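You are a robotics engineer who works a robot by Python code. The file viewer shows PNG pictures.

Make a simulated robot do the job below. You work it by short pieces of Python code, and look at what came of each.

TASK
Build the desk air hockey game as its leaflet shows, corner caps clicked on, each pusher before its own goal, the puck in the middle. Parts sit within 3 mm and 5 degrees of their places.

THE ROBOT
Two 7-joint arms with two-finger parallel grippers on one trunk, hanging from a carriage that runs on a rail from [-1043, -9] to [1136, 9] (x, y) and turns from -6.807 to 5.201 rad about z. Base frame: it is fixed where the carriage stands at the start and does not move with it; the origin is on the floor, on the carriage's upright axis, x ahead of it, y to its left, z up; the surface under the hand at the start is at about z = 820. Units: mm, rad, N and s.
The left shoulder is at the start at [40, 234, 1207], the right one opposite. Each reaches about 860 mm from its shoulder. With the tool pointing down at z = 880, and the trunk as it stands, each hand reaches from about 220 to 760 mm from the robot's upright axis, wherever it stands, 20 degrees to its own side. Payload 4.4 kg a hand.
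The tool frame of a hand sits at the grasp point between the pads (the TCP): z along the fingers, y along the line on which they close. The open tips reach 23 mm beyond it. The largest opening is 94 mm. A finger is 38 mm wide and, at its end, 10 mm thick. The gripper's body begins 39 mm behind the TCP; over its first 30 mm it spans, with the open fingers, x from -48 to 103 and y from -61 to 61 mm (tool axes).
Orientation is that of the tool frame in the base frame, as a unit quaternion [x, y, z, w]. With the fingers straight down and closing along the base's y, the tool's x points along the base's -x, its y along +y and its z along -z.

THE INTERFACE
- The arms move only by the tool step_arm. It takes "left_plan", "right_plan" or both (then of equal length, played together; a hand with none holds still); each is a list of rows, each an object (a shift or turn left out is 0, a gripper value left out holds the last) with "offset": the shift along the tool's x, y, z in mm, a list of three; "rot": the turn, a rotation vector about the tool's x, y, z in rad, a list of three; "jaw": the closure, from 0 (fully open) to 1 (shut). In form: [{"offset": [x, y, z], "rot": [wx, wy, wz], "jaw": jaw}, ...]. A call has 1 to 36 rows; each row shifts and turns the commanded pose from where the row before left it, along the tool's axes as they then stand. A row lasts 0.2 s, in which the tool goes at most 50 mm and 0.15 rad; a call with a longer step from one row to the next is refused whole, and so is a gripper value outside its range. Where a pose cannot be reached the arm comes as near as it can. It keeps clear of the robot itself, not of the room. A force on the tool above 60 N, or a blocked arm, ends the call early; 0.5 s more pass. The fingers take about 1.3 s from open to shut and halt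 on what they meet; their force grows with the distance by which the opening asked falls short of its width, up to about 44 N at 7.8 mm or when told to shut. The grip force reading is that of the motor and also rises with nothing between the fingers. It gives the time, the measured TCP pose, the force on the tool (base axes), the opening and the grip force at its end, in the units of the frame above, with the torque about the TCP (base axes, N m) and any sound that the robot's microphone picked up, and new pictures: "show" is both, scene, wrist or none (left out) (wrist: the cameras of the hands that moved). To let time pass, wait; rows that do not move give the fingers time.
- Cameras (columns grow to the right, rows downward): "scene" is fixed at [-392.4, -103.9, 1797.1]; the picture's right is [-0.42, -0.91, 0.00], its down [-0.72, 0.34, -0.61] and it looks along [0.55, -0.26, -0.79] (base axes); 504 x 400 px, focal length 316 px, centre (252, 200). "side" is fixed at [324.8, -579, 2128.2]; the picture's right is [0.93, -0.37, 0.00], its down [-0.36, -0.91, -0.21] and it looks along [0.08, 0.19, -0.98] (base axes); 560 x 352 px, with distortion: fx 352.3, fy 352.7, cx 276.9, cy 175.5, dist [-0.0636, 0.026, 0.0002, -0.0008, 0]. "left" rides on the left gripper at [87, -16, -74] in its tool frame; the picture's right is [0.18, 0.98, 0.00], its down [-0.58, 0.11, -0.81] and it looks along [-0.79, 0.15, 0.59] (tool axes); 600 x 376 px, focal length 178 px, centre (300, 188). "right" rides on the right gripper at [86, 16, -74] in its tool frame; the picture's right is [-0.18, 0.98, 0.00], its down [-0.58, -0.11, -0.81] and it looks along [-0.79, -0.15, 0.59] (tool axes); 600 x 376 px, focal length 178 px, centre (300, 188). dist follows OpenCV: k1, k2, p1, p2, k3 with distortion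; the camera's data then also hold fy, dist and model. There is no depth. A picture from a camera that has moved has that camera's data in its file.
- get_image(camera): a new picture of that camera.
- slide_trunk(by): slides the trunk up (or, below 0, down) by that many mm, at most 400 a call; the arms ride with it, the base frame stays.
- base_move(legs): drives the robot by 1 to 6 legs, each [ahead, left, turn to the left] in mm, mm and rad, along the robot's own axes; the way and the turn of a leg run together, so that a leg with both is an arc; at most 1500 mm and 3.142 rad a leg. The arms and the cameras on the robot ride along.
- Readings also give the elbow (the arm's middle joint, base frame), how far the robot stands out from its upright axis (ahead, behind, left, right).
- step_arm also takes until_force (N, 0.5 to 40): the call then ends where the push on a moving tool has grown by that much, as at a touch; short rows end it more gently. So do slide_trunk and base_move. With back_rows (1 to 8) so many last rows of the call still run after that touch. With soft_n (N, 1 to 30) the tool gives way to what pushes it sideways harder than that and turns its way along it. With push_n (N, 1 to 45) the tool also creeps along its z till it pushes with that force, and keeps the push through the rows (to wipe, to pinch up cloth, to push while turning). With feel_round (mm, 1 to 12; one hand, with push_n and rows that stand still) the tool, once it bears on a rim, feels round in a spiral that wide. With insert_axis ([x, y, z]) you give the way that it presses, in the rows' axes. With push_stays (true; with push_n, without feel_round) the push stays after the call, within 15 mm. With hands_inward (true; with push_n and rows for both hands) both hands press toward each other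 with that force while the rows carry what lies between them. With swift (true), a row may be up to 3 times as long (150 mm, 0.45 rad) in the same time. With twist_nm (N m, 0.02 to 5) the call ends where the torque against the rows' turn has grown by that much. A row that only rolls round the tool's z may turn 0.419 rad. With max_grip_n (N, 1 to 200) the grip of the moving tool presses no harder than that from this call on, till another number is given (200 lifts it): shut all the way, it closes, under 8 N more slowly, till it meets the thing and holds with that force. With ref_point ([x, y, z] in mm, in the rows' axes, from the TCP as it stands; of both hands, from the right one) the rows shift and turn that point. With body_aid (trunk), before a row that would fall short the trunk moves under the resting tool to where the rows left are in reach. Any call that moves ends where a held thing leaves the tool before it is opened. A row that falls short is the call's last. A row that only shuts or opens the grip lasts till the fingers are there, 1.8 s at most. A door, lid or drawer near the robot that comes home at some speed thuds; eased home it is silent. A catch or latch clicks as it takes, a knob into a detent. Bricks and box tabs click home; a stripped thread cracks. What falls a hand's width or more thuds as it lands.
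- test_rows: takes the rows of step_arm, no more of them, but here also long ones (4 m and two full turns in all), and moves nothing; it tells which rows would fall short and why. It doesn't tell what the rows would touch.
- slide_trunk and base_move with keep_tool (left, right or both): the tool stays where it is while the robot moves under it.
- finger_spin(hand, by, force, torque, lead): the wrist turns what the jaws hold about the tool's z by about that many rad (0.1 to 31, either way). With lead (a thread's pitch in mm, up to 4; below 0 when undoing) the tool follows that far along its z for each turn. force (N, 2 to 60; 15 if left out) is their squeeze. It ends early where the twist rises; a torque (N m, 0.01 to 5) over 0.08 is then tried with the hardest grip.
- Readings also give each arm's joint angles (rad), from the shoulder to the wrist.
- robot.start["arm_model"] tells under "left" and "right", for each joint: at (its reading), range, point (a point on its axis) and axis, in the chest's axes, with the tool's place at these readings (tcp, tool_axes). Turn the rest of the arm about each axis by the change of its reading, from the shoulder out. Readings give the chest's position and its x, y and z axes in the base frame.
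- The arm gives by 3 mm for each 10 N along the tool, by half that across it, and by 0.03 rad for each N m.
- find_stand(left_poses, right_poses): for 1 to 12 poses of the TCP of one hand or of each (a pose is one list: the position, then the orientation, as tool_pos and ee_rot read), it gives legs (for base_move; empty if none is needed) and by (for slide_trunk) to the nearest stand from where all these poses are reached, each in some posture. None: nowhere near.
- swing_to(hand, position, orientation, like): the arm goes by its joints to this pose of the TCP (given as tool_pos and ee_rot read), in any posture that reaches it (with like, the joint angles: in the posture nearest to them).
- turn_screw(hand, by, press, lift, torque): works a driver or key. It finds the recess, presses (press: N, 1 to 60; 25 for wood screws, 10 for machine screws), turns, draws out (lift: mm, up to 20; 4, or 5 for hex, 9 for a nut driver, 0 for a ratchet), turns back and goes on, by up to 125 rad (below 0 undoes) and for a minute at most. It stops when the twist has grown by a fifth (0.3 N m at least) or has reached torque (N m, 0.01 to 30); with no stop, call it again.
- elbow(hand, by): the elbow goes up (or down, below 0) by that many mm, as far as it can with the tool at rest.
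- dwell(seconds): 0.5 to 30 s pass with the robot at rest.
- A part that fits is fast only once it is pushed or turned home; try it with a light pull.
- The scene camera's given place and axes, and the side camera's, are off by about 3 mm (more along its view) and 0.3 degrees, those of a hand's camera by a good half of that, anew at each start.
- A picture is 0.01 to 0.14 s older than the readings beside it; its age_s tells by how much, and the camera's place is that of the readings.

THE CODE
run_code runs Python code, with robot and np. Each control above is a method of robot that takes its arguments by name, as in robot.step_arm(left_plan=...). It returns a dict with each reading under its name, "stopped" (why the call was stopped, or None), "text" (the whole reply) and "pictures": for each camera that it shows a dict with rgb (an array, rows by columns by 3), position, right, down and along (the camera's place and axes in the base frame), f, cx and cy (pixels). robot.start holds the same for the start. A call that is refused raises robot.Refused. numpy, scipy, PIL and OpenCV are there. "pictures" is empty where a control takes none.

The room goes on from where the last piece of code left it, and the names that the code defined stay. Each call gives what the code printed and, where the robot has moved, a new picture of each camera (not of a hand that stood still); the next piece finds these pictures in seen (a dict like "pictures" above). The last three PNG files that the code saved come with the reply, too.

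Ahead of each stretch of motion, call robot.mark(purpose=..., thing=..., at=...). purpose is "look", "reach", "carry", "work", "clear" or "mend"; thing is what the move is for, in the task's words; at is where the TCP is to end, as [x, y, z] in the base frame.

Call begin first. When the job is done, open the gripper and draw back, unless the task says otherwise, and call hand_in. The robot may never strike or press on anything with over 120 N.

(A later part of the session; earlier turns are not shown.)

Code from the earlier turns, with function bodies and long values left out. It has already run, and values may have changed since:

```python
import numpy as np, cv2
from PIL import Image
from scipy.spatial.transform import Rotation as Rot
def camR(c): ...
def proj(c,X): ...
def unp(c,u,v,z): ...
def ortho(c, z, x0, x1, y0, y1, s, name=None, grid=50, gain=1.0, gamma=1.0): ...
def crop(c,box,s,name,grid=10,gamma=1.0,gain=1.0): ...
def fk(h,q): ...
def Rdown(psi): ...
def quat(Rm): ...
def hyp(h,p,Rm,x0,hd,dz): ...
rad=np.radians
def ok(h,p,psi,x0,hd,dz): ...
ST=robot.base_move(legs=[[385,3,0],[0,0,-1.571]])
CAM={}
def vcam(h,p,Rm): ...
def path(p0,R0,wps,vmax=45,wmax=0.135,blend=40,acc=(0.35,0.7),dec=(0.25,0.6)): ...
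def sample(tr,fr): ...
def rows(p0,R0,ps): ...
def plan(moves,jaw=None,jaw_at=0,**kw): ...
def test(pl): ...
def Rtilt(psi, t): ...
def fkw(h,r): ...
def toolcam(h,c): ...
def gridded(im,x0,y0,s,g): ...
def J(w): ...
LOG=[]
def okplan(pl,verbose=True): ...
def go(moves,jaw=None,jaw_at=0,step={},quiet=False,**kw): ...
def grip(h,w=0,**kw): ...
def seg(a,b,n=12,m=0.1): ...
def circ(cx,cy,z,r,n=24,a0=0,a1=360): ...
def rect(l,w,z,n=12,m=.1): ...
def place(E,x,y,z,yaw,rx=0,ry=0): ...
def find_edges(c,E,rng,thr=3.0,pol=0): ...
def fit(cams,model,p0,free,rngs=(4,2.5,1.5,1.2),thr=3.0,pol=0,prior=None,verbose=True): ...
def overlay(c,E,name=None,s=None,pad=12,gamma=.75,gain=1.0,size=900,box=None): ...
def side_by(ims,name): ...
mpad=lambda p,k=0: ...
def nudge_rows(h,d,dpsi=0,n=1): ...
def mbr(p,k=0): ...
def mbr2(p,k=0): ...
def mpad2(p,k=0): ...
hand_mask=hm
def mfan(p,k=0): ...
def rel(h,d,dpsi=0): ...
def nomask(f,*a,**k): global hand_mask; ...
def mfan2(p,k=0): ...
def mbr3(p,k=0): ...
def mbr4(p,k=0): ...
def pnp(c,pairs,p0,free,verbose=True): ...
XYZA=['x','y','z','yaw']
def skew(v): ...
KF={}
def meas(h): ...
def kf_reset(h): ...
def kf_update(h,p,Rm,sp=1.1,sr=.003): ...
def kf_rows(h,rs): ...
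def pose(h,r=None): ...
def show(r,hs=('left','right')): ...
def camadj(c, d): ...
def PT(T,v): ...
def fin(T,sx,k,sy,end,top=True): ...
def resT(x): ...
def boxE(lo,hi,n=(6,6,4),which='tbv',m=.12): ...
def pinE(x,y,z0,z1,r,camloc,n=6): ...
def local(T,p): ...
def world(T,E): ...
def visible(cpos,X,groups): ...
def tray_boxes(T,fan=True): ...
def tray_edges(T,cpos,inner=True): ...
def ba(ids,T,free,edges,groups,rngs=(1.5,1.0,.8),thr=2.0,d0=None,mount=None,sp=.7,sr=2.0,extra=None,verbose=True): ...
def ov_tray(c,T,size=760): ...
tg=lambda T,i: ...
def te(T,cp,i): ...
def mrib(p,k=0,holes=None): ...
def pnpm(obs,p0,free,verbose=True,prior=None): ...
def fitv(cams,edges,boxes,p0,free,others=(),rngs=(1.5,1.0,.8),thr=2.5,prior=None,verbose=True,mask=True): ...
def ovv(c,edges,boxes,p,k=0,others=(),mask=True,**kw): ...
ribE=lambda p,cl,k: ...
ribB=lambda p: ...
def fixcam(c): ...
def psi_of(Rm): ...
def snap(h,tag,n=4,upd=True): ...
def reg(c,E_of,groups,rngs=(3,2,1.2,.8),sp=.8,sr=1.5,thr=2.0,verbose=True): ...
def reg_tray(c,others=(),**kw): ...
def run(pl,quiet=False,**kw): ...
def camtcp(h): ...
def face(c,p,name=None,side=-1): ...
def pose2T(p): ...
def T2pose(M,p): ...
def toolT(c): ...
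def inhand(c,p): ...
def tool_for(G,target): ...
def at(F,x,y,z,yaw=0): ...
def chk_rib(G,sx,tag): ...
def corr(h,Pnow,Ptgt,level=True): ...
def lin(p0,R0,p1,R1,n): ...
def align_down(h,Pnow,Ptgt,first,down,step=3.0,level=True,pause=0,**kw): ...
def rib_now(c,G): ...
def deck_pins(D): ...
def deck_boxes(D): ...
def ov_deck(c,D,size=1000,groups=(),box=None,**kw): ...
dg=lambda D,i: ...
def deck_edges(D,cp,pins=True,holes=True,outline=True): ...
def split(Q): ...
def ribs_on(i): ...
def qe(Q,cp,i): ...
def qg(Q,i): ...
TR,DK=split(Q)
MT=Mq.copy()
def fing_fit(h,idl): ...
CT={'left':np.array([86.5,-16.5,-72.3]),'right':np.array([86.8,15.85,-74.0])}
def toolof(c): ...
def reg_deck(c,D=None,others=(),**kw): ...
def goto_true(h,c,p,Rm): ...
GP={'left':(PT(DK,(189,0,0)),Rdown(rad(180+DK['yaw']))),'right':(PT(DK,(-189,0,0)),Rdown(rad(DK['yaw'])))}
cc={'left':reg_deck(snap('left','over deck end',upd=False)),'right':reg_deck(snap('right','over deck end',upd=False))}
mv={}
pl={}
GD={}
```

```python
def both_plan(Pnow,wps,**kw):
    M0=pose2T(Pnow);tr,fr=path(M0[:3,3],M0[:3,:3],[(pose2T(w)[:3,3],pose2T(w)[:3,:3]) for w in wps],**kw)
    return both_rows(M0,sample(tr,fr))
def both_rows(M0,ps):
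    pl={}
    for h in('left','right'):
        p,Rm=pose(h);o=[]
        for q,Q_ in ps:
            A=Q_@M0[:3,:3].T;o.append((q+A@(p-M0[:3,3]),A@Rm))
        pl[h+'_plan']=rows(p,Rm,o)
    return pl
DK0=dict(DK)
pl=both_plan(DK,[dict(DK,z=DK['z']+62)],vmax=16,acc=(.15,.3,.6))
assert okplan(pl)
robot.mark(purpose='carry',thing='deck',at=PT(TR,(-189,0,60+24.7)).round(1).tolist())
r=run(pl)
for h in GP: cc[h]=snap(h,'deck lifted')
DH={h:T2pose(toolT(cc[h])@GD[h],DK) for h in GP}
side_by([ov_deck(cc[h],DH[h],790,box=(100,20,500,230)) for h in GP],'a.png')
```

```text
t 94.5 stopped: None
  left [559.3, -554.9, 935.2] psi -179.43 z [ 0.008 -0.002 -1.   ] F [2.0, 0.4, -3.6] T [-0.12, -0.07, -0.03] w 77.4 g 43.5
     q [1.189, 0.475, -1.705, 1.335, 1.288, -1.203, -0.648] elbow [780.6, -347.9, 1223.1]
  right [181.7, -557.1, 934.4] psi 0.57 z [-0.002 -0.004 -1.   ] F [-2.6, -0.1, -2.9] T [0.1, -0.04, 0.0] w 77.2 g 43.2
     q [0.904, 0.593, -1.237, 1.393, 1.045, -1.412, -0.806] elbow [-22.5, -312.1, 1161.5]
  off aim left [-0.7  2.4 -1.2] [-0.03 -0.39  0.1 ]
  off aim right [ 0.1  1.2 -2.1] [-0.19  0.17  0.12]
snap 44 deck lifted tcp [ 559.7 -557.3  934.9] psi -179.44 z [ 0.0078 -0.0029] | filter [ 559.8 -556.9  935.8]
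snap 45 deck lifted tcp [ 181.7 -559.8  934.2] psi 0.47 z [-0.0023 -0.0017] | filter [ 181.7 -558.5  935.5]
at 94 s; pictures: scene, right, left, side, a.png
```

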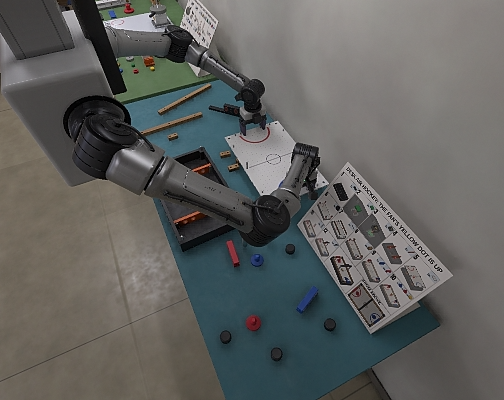

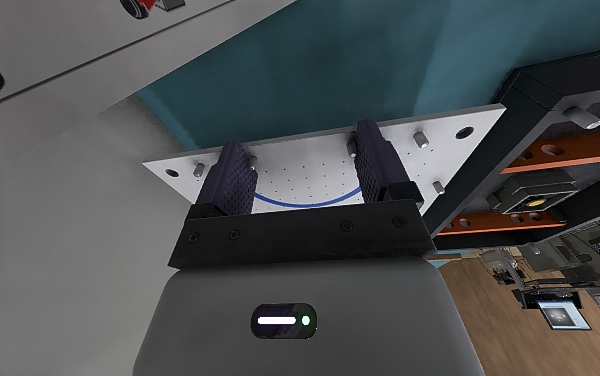

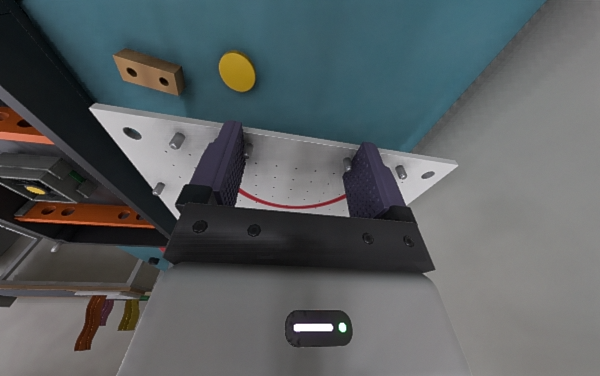

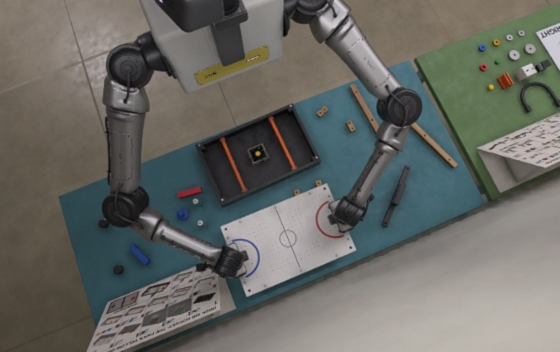

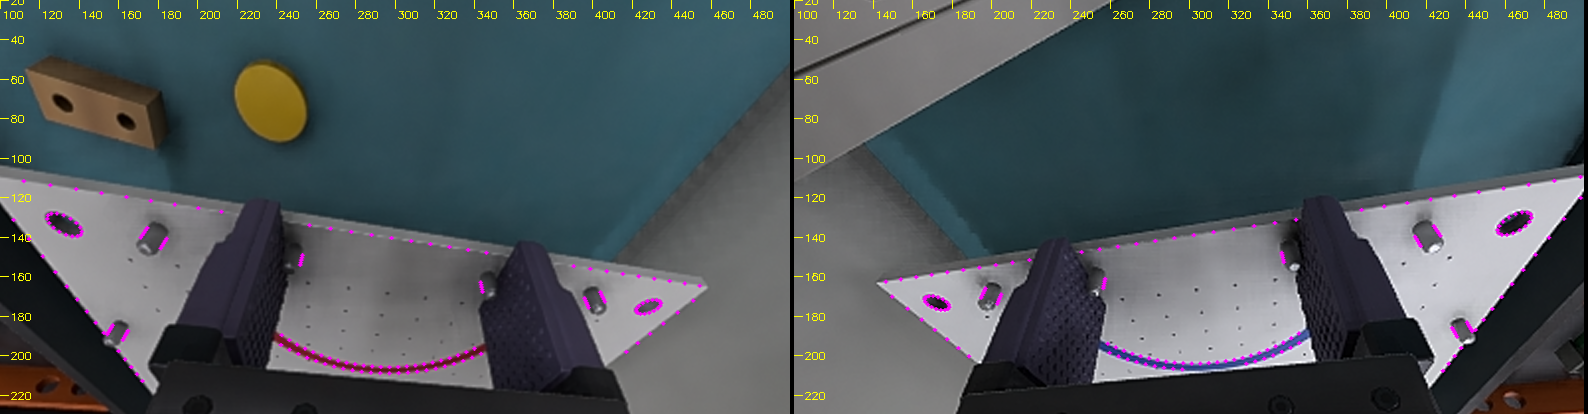

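```python
Dn=dict(DK,z=910);Dt=at(TR,0,0,55+5+30)
pl=both_plan(Dn,[dict(Dn,z=916,y=Dn['y']+40),dict(Dt,z=916,y=Dt['y']-30),Dt],vmax=32,acc=(.15,.4,.7),dec=(.12,.35,.7))
assert okplan(pl)
r=run(pl)
def chk_deck(tag,ov=True):
    out={};ims=[]
    for h in GP:
        c0=snap(h,tag);D=T2pose(toolT(c0)@GD[h],DK)
        c=reg_tray(c0,[(D,deck_boxes(D))]+ribs_on(99));D=T2pose(toolT(c)@GD[h],DK)
        cd=reg_deck(c,D,sp=1.5,sr=5,rngs=(2,1.2,.8),verbose=False);G=inhand(cd,D);D=T2pose(toolT(c)@G,DK);out[h]=D;cc[h]=c
        s=1 if h=='left' else -1
        for q in(1,-1):print('  ',h,'hole',s,q,'off pin',(local(TR,world(D,np.array([[s*185,q*110,-5,1,0,0.]]))[0,:3])-[s*185,q*110,0]).round(2).tolist())
        E=np.vstack([tray_edges(TR,c['position']),deck_edges(D,c['position'])]);E=E[visible(c['position'],E[:,:3],[(TR,tray_boxes(TR)),(D,deck_boxes(D))])];E=E[hand_mask(c,proj(c,E[:,:3]))]
        ims.append(overlay(c,E,s=3.6,box=(80,50,520,200),gamma=.7))
    Image.fromarray(np.vstack(ims)).save('a.png');return out
DH=chk_deck('deck over tray')
```

```text
t 97.7 stopped: None
  left [577.4, -219.3, 936.3] psi -177.14 z [-0.002 -0.004 -1.   ] F [3.1, 0.7, -2.1] T [-0.17, 0.07, 0.02] w 77.4 g 43.8
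     q [0.932, 0.843, -1.925, 2.374, 0.653, -1.37, 0.166] elbow [893.6, -237.4, 1189.1]
  right [199.0, -235.8, 935.1] psi 2.75 z [-0.006 -0.002 -1.   ] F [-3.5, 0.8, -3.2] T [0.12, 0.14, 0.14] w 77.2 g 43.2
     q [0.513, 0.922, -1.424, 2.365, 0.625, -1.522, -0.171] elbow [-117.9, -177.0, 1140.4]
  off aim left [ 1.5 -0.   0.5] [-0.15  0.25  0.19]
  off aim right [ 0.9 -0.5 -0.4] [-0.06  0.36  0.09]
snap 46 deck over tray tcp [ 576.6 -221.1  936.6] psi -177.19 z [-0.0029 -0.0031] | filter [ 576.4 -219.8  936.1]
  reg [ 0.3  2.  -0.2  1.5 -0.2 -1.1] sd [0.2 0.3 0.2 1.2 1.4 0.9] n 95 med 0.22 tcp [ 576.9 -218.8  936.3] psi -177.26 z [-0.0028 -0.0016]
   left hole 1 1 off pin [0.67, -0.89, 86.18]
   left hole 1 -1 off pin [0.32, -0.89, 86.98]
snap 47 deck over tray tcp [ 198.2 -235.9  936.7] psi 2.64 z [-0.006  -0.0025] | filter [ 198.3 -235.6  935.8]
  reg [-0.2  0.7 -1.   1.   0.2 -0.5] sd [0.2 0.3 0.2 1.2 1.3 0.9] n 98 med 0.20 tcp [ 197.9 -235.2  935.7] psi 2.62 z [-0.0062 -0.0015]
   right hole -1 1 off pin [1.11, -0.02, 85.53]
   right hole -1 -1 off pin [0.56, -0.02, 86.41]
at 98 s; pictures: scene, right, left, side, a.png
```

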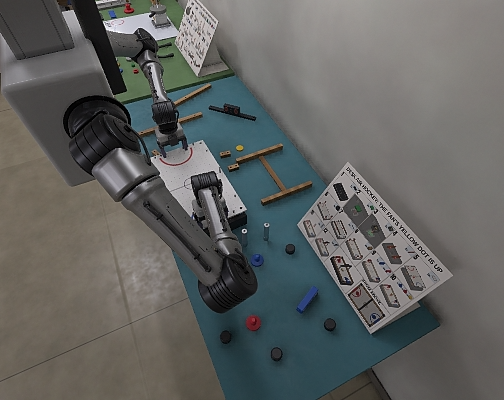

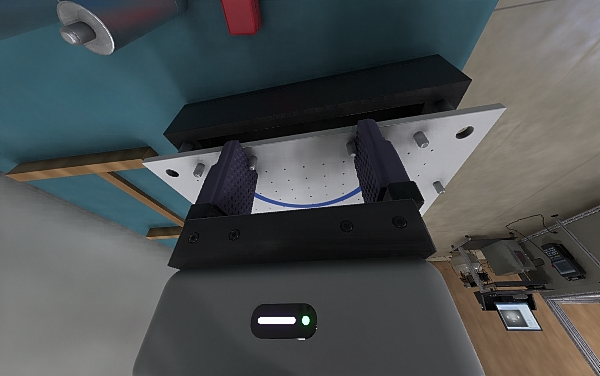

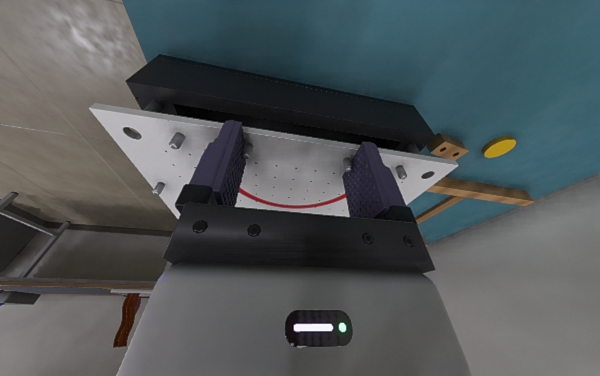

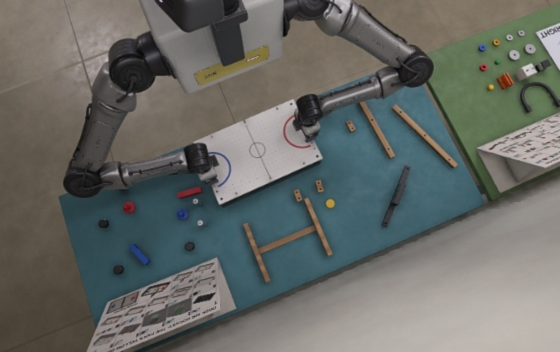

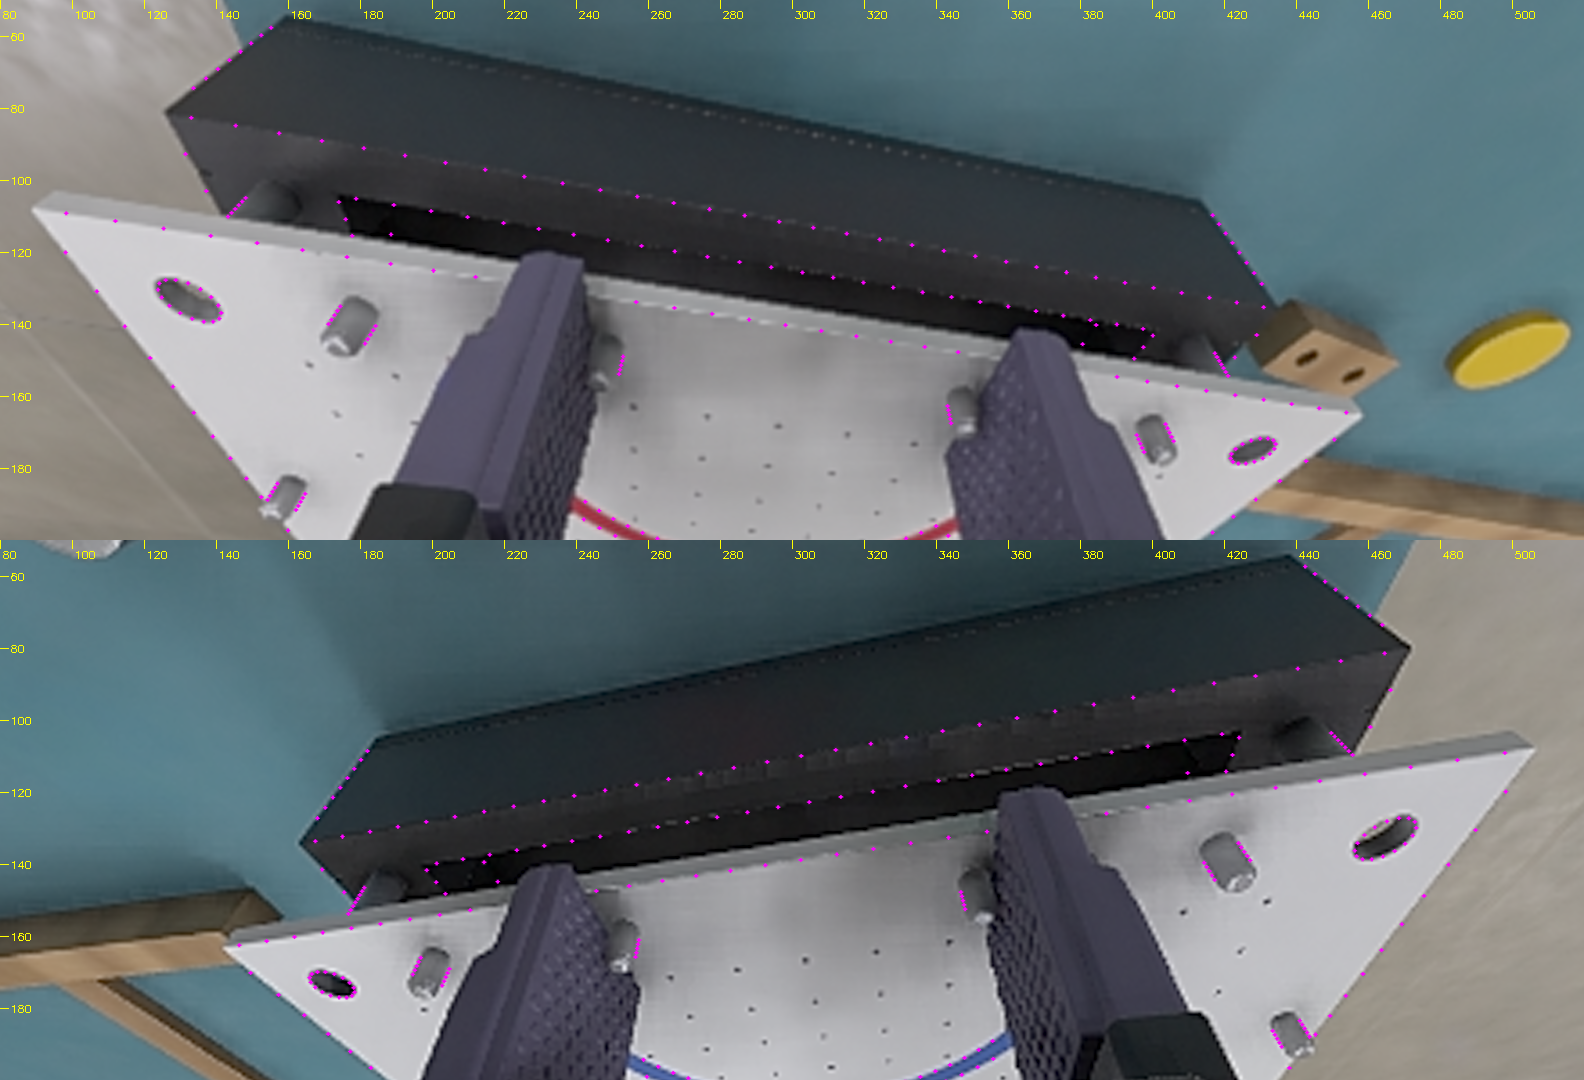

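```python
def deck_mean(DH):
    a=PT(DH['left'],(185,0,0));b=PT(DH['right'],(-185,0,0));m=(a+b)/2
    return dict(DK,x=m[0],y=m[1],z=m[2],yaw=np.degrees(np.arctan2(a[1]-b[1],a[0]-b[0])),rx=0,ry=0)
def deck_down(DH,first,down,step,**kw):
    Dn=deck_mean(DH);Dt=dict(at(TR,0,0,0),z=Dn['z']-first);M0=pose2T(Dn);M1=pose2T(Dt)
    print('shift',(M1-M0)[:3,3].round(2),'turn',Dt['yaw']-Dn['yaw'])
    ps=[(M1[:3,3],M1[:3,:3])]+(lin(M1[:3,3],M1[:3,:3],M1[:3,3]-[0,0,down],M1[:3,:3],int(np.ceil(down/step))) if down else [])
    return run(both_rows(M0,ps),**kw)
r=deck_down(DH,3,32,3,until_force=4)
DH=chk_deck('deck on pins')
```

```text
shift [-0.69  0.4  -3.  ] turn 0.1351038026830107
t 100.0 stopped: stopped in row 9 (right hand): the force on the tool changed by as much as was asked; the commanded pose now lies on the row's line, as far along as the tool got
  left [576.9, -217.2, 914.1] psi -177.02 z [-0.002 -0.004 -1.   ] F [1.7, 0.2, -3.3] T [0.03, 0.01, 0.06] w 77.4 g 43.9
     q [0.911, 0.826, -1.953, 2.318, 0.618, -1.328, 0.166] elbow [886.0, -234.5, 1177.9]
  right [198.9, -235.6, 912.8] psi 2.75 z [-0.006 -0.002 -1.   ] F [-1.9, 0.0, -3.1] T [0.02, 0.0, 0.03] w 77.2 g 43.7
     q [0.487, 0.909, -1.44, 2.307, 0.59, -1.475, -0.187] elbow [-115.7, -174.4, 1133.5]
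snap 48 deck on pins tcp [ 577.  -218.5  914.7] psi -177.06 z [-0.0022 -0.0026] | filter [ 577.  -218.   914.5]
  reg [-0.   0.7 -0.3 -0.4 -0.1 -1.8] sd [0.2 0.3 0.2 1.2 1.4 1. ] n 50 med 0.08 tcp [ 576.9 -217.7  914.4] psi -177.17 z [-0.0021 -0.003 ]
   left hole 1 1 off pin [0.57, 0.18, 64.05]
   left hole 1 -1 off pin [0.63, 0.18, 65.22]
snap 49 deck on pins tcp [ 199.3 -235.2  914.2] psi 2.66 z [-0.0038 -0.0021] | filter [ 199.2 -235.3  913.7]
  reg [-1.3  0.3 -0.5 -0.2  0.7  0.9] sd [0.2 0.4 0.2 1.2 1.4 1. ] n 51 med 0.16 tcp [ 197.9 -234.8  913.6] psi 2.71 z [-0.0045 -0.0023]
   right hole -1 1 off pin [0.95, 0.35, 63.32]
   right hole -1 -1 off pin [0.73, 0.35, 64.63]
at 100 s; pictures: scene, right, left, side, a.png
```

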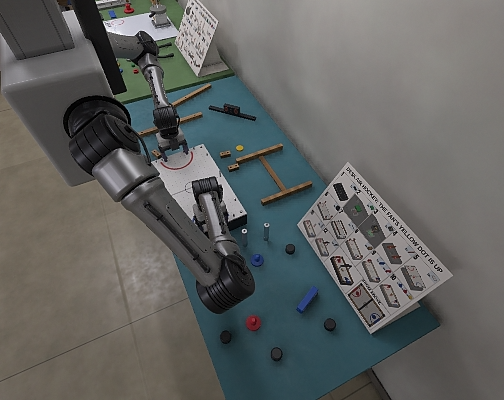

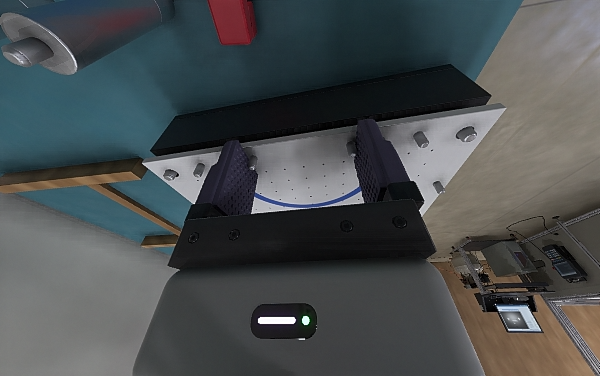

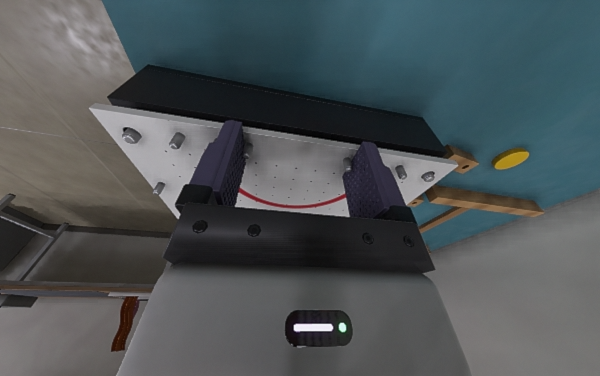

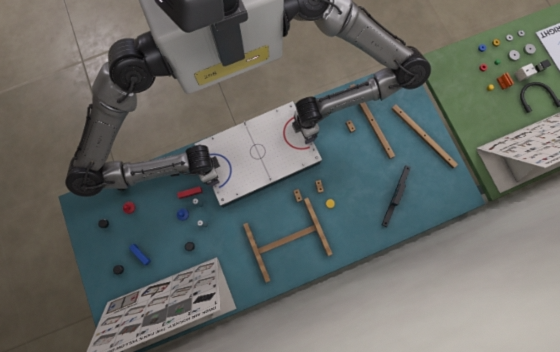

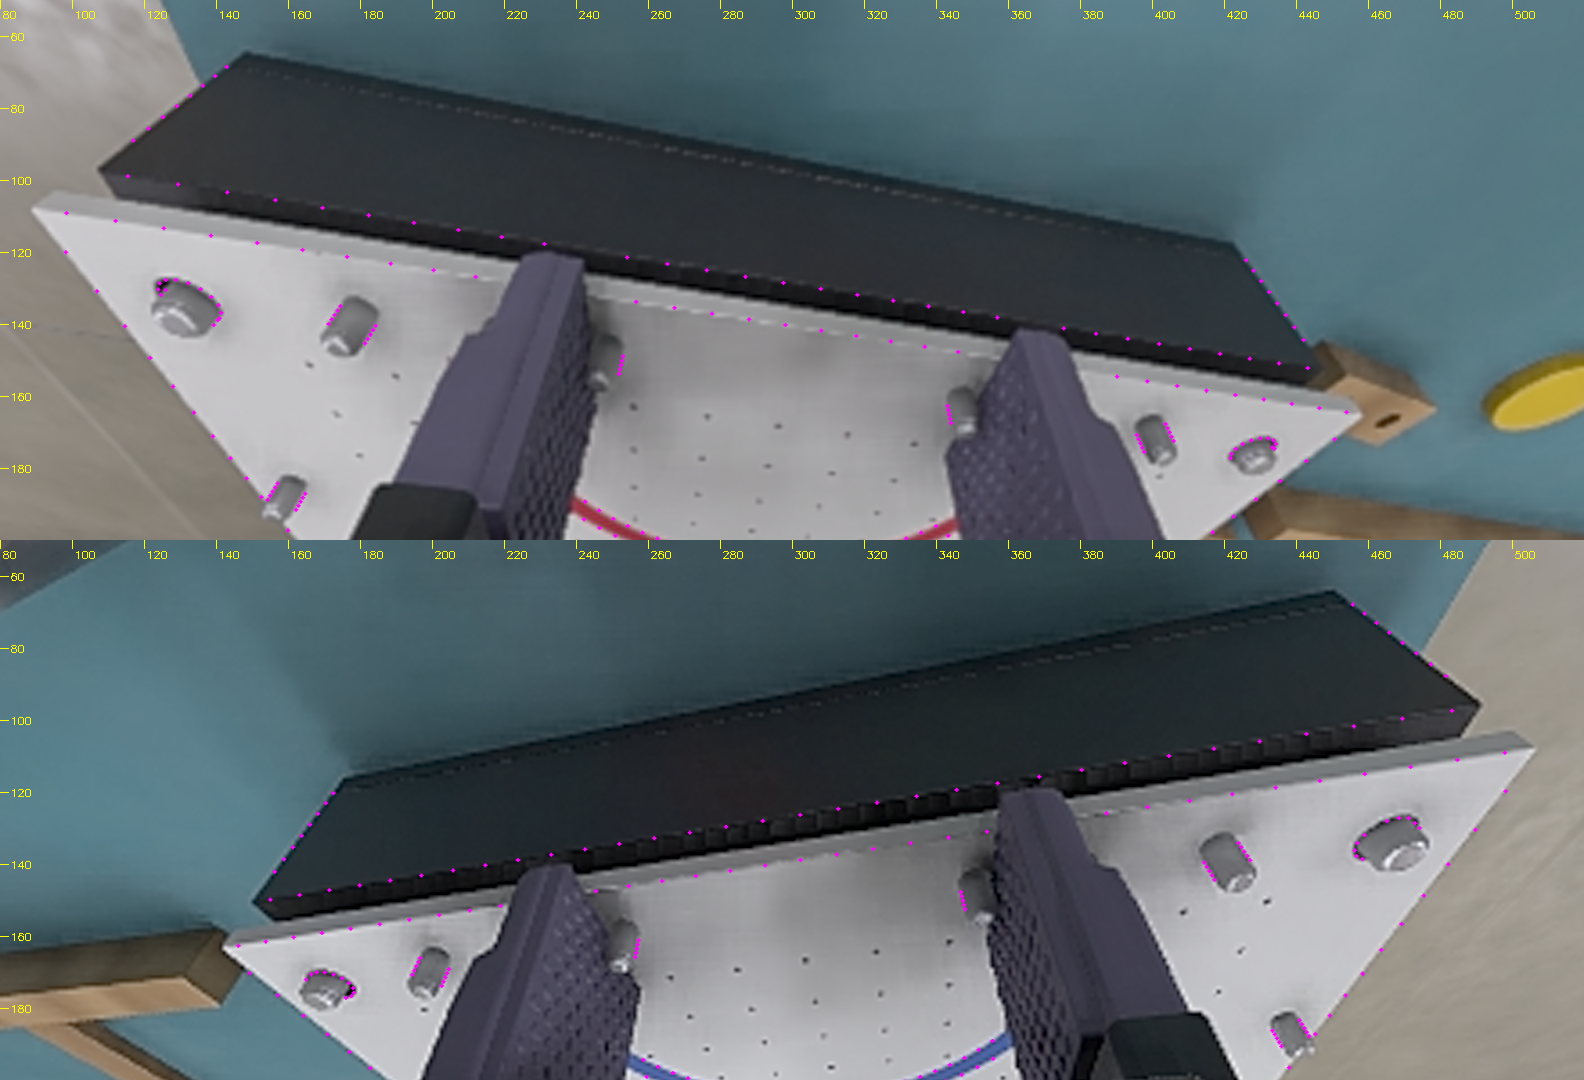

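```python
r=deck_down(DH,1,11,2,until_force=9)
DH=chk_deck('deck seated')
```

```text
shift [-0.71 -0.33 -1.  ] turn 0.02659090303341438
t 101.9 stopped: stopped in row 7 (right hand): the force on the tool changed by as much as was asked; the commanded pose now lies on the row's line, as far along as the tool got
  left [575.8, -218.8, 905.7] psi -177.36 z [ 0.002  0.    -1.   ] F [2.2, 2.9, -3.1] T [0.15, -0.15, -0.05] w 77.4 g 44.1
     q [0.901, 0.813, -1.953, 2.292, 0.616, -1.316, 0.159] elbow [881.6, -239.8, 1176.6]
  right [196.8, -235.3, 905.6] psi 2.64 z [-0.004  0.002 -1.   ] F [-1.9, -1.2, -2.9] T [-0.01, 0.09, -0.05] w 77.2 g 43.2
     q [0.48, 0.908, -1.44, 2.286, 0.585, -1.454, -0.195] elbow [-116.2, -171.5, 1132.5]
snap 50 deck seated tcp [ 574.6 -219.8  906.2] psi -177.26 z [0.0032 0.    ] | filter [ 575.1 -219.5  906. ]
  reg [ 1.   1.2 -0.9  1.4  0.1  0.7] sd [0.2 0.3 0.2 1.2 1.4 1. ] n 57 med 0.12 tcp [ 575.7 -218.6  905.2] psi -177.22 z [0.0031 0.0014]
   left hole 1 1 off pin [-0.56, -0.48, 55.31]
   left hole 1 -1 off pin [-0.62, -0.48, 55.7]
snap 51 deck seated tcp [ 197.8 -235.6  906. ] psi 2.54 z [-0.0041  0.0011] | filter [ 197.4 -235.5  905.9]
  reg [-1.   0.5  0.5 -0.7 -0.4  1.2] sd [0.2 0.3 0.2 1.2 1.4 1. ] n 58 med 0.10 tcp [ 196.8 -235.1  906.6] psi 2.62 z [-0.0037  0.0004]
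   right hole -1 1 off pin [-0.04, 0.16, 56.5]
   right hole -1 -1 off pin [-0.67, 0.16, 57.26]
at 102 s; pictures: scene, right, left, side, a.png
```

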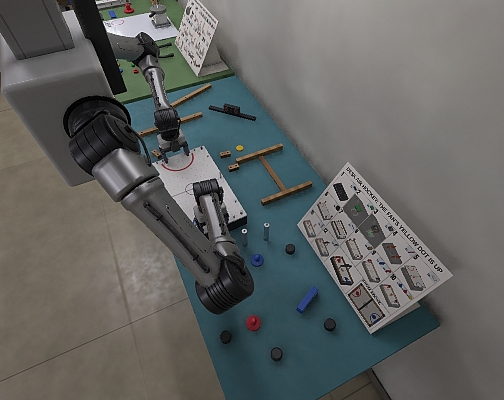

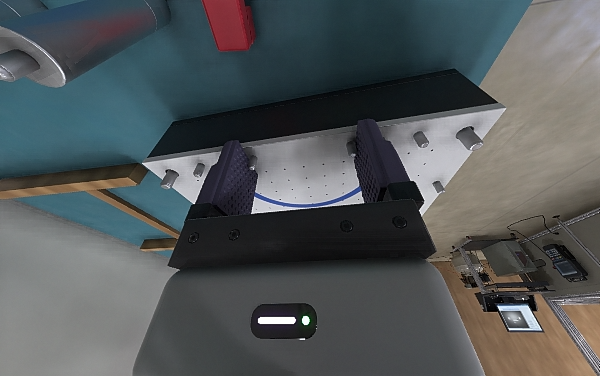

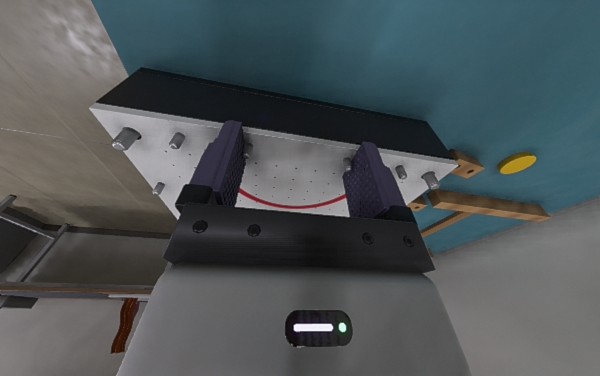

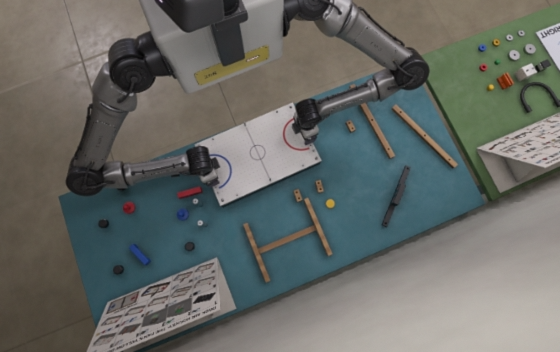

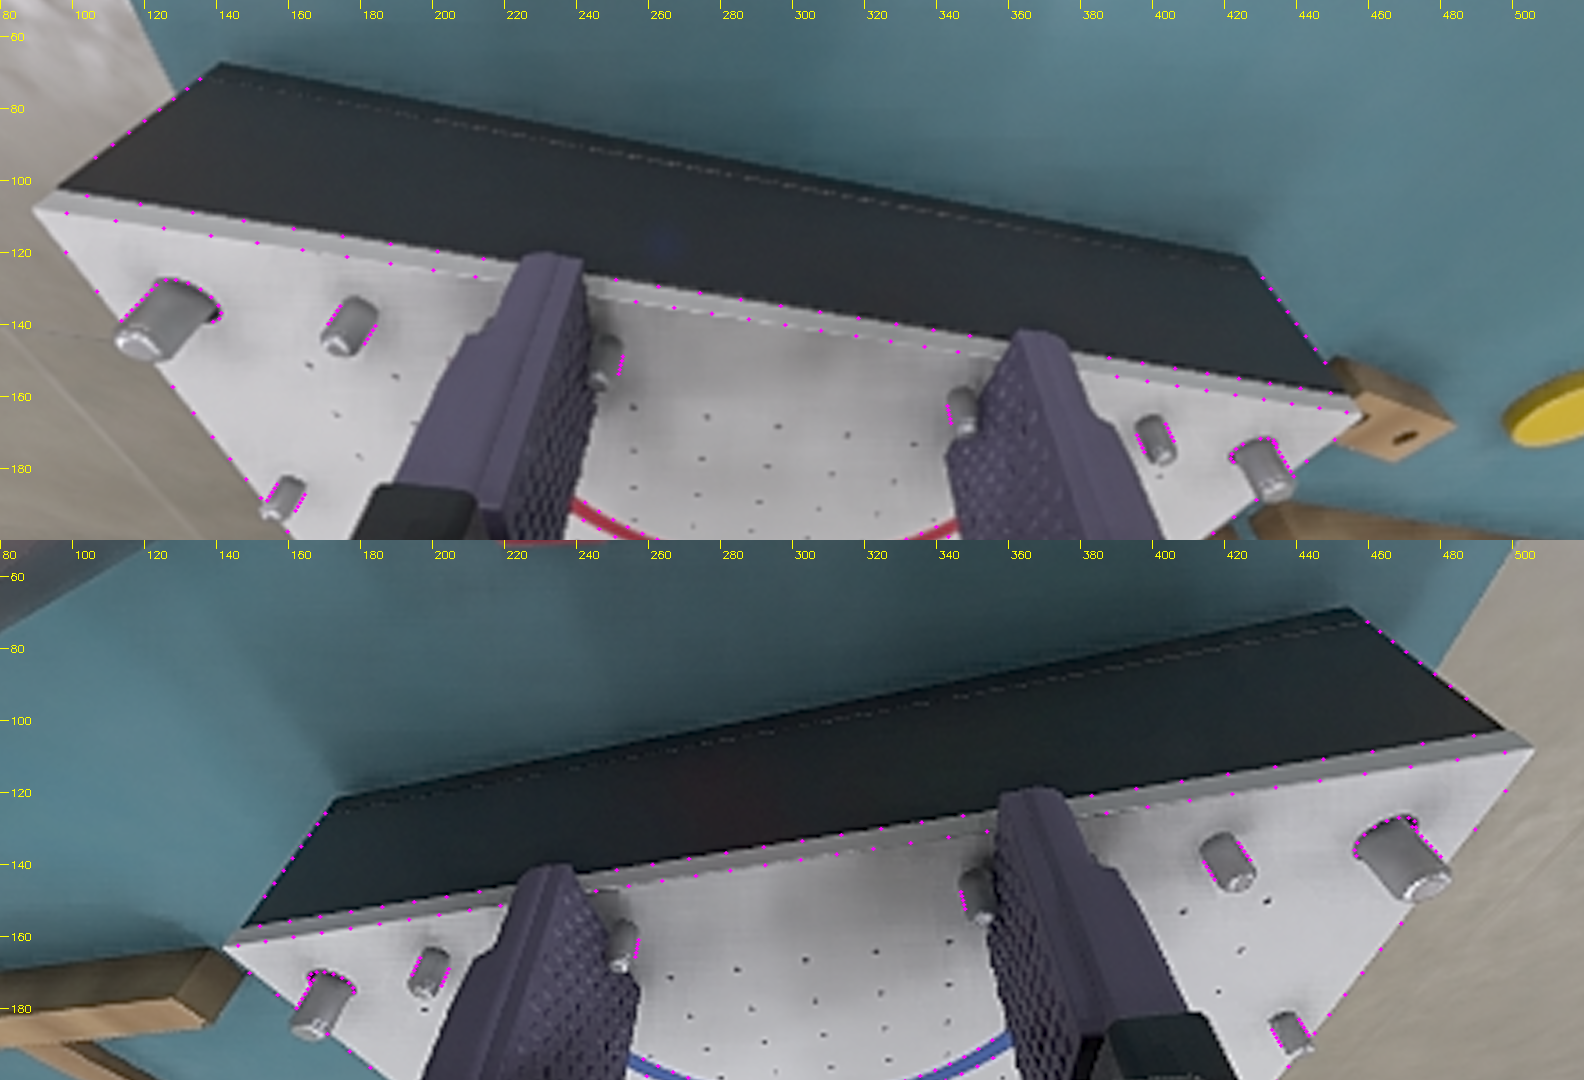

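```python
robot.mark(purpose='clear',thing='deck',at=[197,-235,945])
r=run({'left_plan':nudge_rows('left',[0,0,-1])+[{'jaw':J(82.5)},{}],'right_plan':nudge_rows('right',[0,0,-1.2])+[{'jaw':J(82.5)},{}]},quiet=True)
r=robot.slide_trunk(by=40);ST=dict(ST,**r);show(r)
for h in GP:
    KF[h][0][2]+=40;kf_update(h,*meas(h));cc[h]=snap(h,'deck let go')
DK=dict(DK,**at(TR,0,0,60.5))
ida=[len(LOG)-2,len(LOG)-1]
def qg(Q,i):
    T,D=split(Q);return [(T,tray_boxes(T)),(D,deck_boxes(D))]
Q={**{'T_'+k:v for k,v in TR.items()},**{'D_'+k:v for k,v in DK.items()}}
DK1=fitv([cc['left'],cc['right']],lambda p,cl,k:deck_edges(dict(p,x=0,y=0,z=0,yaw=0,rx=0,ry=0),cl),deck_boxes,DK,XYZA,rngs=(3,2,1.2,.8))
print('in tray',local(TR,[DK1['x'],DK1['y'],DK1['z']]).round(2))
ims=[]
for h in GP:
    c=reg_deck(cc[h],DK1);E=np.vstack([tray_edges(TR,c['position'],False),deck_edges(DK1,c['position'])]);E=E[visible(c['position'],E[:,:3],[(TR,tray_boxes(TR)),(DK1,deck_boxes(DK1))])];E=E[hand_mask(c,proj(c,E[:,:3]))]
    ims.append(overlay(c,E,s=4,box=(110,40,490,190),gamma=.7))
Image.fromarray(np.vstack(ims)).save('a.png')
```

```text
t 104.3 stopped: None
  left [575.3, -219.8, 944.7] psi -177.25 z [ 0.004  0.    -1.   ] F [0.8, 0.2, -0.1] T [0.04, 0.01, 0.0] w 82.5 g 0.1
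     q [0.892, 0.812, -1.948, 2.285, 0.613, -1.314, 0.155] elbow [881.4, -232.6, 1215.3]
  right [200.0, -236.0, 945.5] psi 2.52 z [ 0.006 -0.002 -1.   ] F [-0.5, -0.6, 0.4] T [-0.03, -0.02, -0.02] w 82.6 g 0.0
     q [0.476, 0.908, -1.442, 2.283, 0.578, -1.442, -0.195] elbow [-117.3, -170.4, 1173.0]
snap 52 deck let go tcp [ 576.2 -220.4  944.6] psi -177.19 z [ 0.0006 -0.0005] | filter [ 575.3 -219.9  944.7]
snap 53 deck let go tcp [ 199.1 -236.   944.8] psi 2.51 z [ 0.006  -0.0034] | filter [ 198.7 -235.7  944.7]
{'x': 387.52, 'y': -228.11, 'z': 881.39, 'yaw': 2.35, 'rx': 0.0, 'ry': 0.0, 'L': 400.19, 'W': 250.28, 'th': 5.0, 'hx': 185.0, 'hy': 110.0, 'hr': 4.55, 'ex': 189.0, 'y1': 36.0, 'y2': 56.0, 'y3': 80.0, 'pr': 2.94, 'ph': 10.0, 'sx': 130.0, 'sy': 114.0, 'tp': 40.0, 'ax': 179.31, 'r1': 60.56, 'r2': 66.82, 'cr': 27.0, 'el': 1.06} n [210, 214] med 0.15
in tray [ 0.76 -1.37 61.39]
  reg [ 0.1 -0.2  0.4  0.3 -1.4 -1.8] sd [0.2 0.2 0.2 1.  1.2 0.8] n 210 med 0.14 tcp [ 576.3 -220.4  944.9] psi -177.30 z [ 0.002  -0.0002]
  reg [-0.1 -0.1  0.3  0.7  0.6 -0.3] sd [0.2 0.2 0.2 1.  1.2 0.8] n 216 med 0.13 tcp [ 199.  -236.1  945. ] psi 2.49 z [ 0.0055 -0.0027]
at 104 s; pictures: scene, right, left, side, a.png
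```

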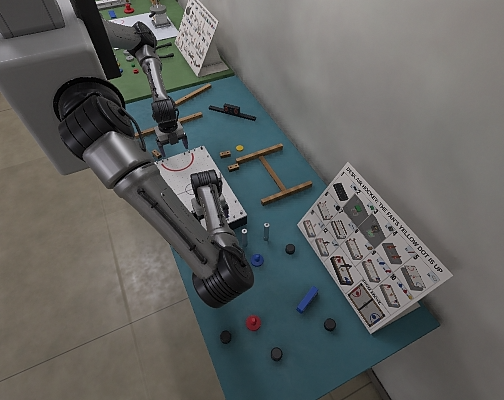

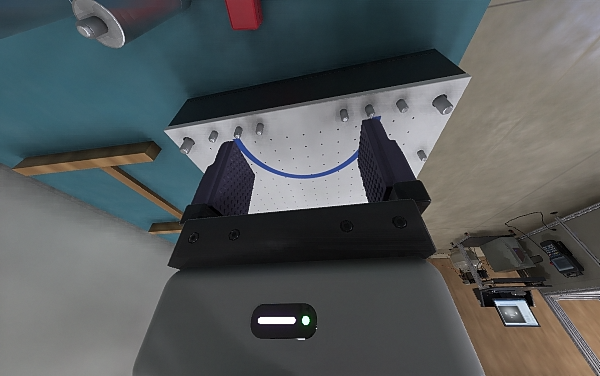

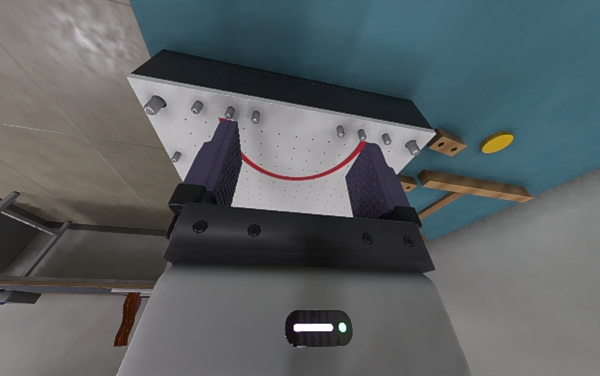

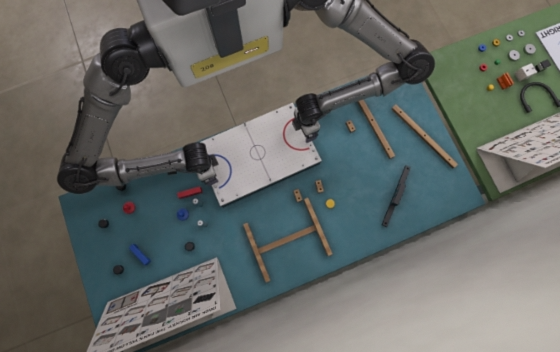

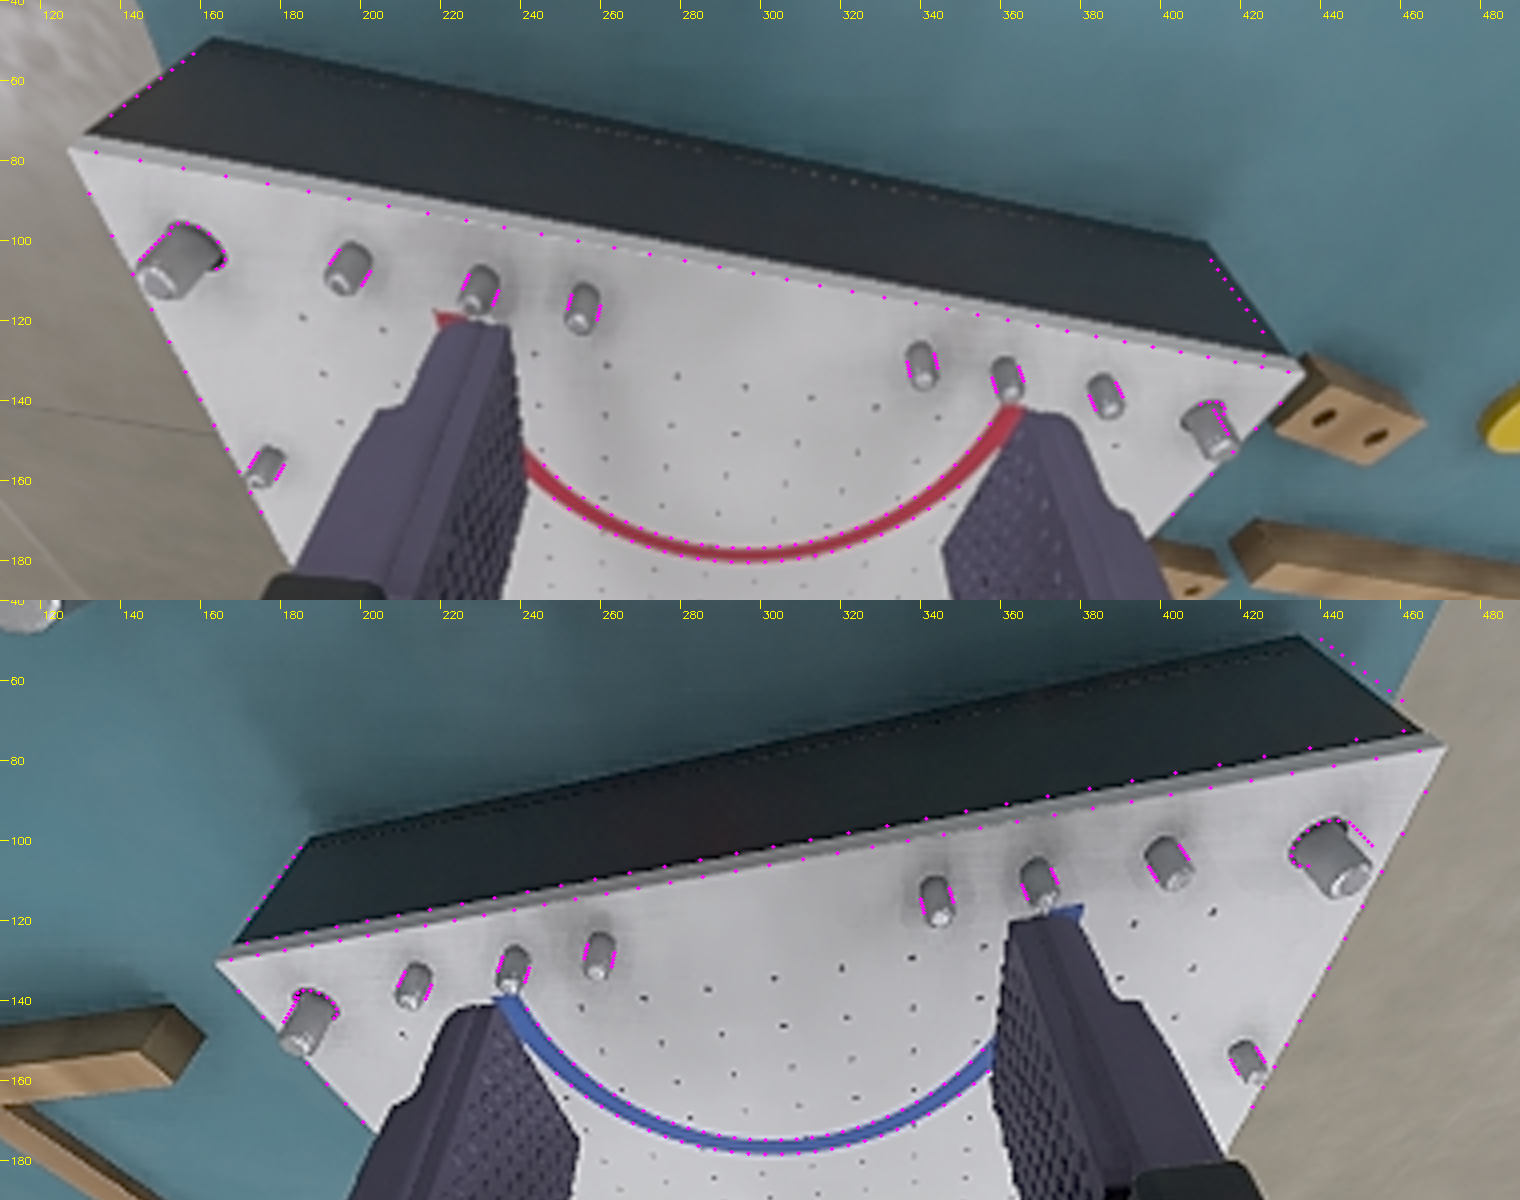

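```python
DK=dict(DK1,th=6)
cD=[reg_deck(cc[h],DK,verbose=False) for h in GP]
def tpinE(p,cl,k):
    E=[pinE(s*185,q*110,63,p['zp']-2,p['pr'],cl,8) for s in(1,-1) for q in(1,-1)]
    E.append(boxE([-p['L']/2,-p['W']/2,0],[p['L']/2,p['W']/2,55],(0,0,12),'v'));return np.vstack(E)
tpinB=lambda p:[([-p['L']/2,-p['W']/2,0],[p['L']/2,p['W']/2,55])]
TR1=fitv(cD,tpinE,tpinB,dict(TR,x=DK['x'],y=DK['y'],yaw=DK['yaw']),['x','y','yaw','pr'],others=[(DK,deck_boxes(DK))],rngs=(2,1.2,.8))
print('tray in deck',local(DK,[TR1['x'],TR1['y'],TR1['z']]).round(2),TR1['yaw']-DK['yaw'])
for c,pts in((cD[0],[((185,110),(149,110)),((185,-110),(414.5,152.5))]),(cD[1],[((-185,110),(448,110)),((-185,-110),(185,151.5))])):
    for xy,uv in pts:print([local(TR1,unp(c,*uv,z)).round(1).tolist() for z in(892,894,896)])
ims=[ortho(fixcam(LOG[14]),840,-290,-90,-300,-100,3.8,None,grid=10,gamma=.7),ortho(fixcam(LOG[4]),840,-290,90,-490,-220,2.2,None,grid=20,gamma=.7)]
side_by(ims,'a.png');crop(LOG[14],(140,105,215,175),10,'b.png',gamma=.6)
```

```text
{'x': 387.88, 'y': -227.82, 'z': 820.0, 'yaw': 2.45, 'L': 399.07, 'W': 249.66, 'H': 55.0, 't': 11.69, 'zf': 11.71, 'px': 185.0, 'py': 110.0, 'zp': 74.0, 'a': 99.87, 'g': 11.34, 'ft': 3.78, 'fd': 11.64, 'zt': 43.08, 'zb': 34.29, 'cb': 26.76, 'pr': 3.94} n [55, 56] med 0.07
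tray in deck [  0.38   0.27 -61.39] 0.10333291428735913
[[183.5, 112.4, 72.0], [184.9, 110.8, 74.0], [186.4, 109.3, 76.0]]
[[183.4, -110.8, 72.0], [184.8, -108.8, 74.0], [186.3, -106.8, 76.0]]
[[-183.4, 112.1, 72.0], [-184.8, 110.6, 74.0], [-186.3, 109.1, 76.0]]
[[-182.6, -112.0, 72.0], [-184.1, -110.0, 74.0], [-185.6, -108.0, 76.0]]
at 104 s; pictures: a.png, b.png
```

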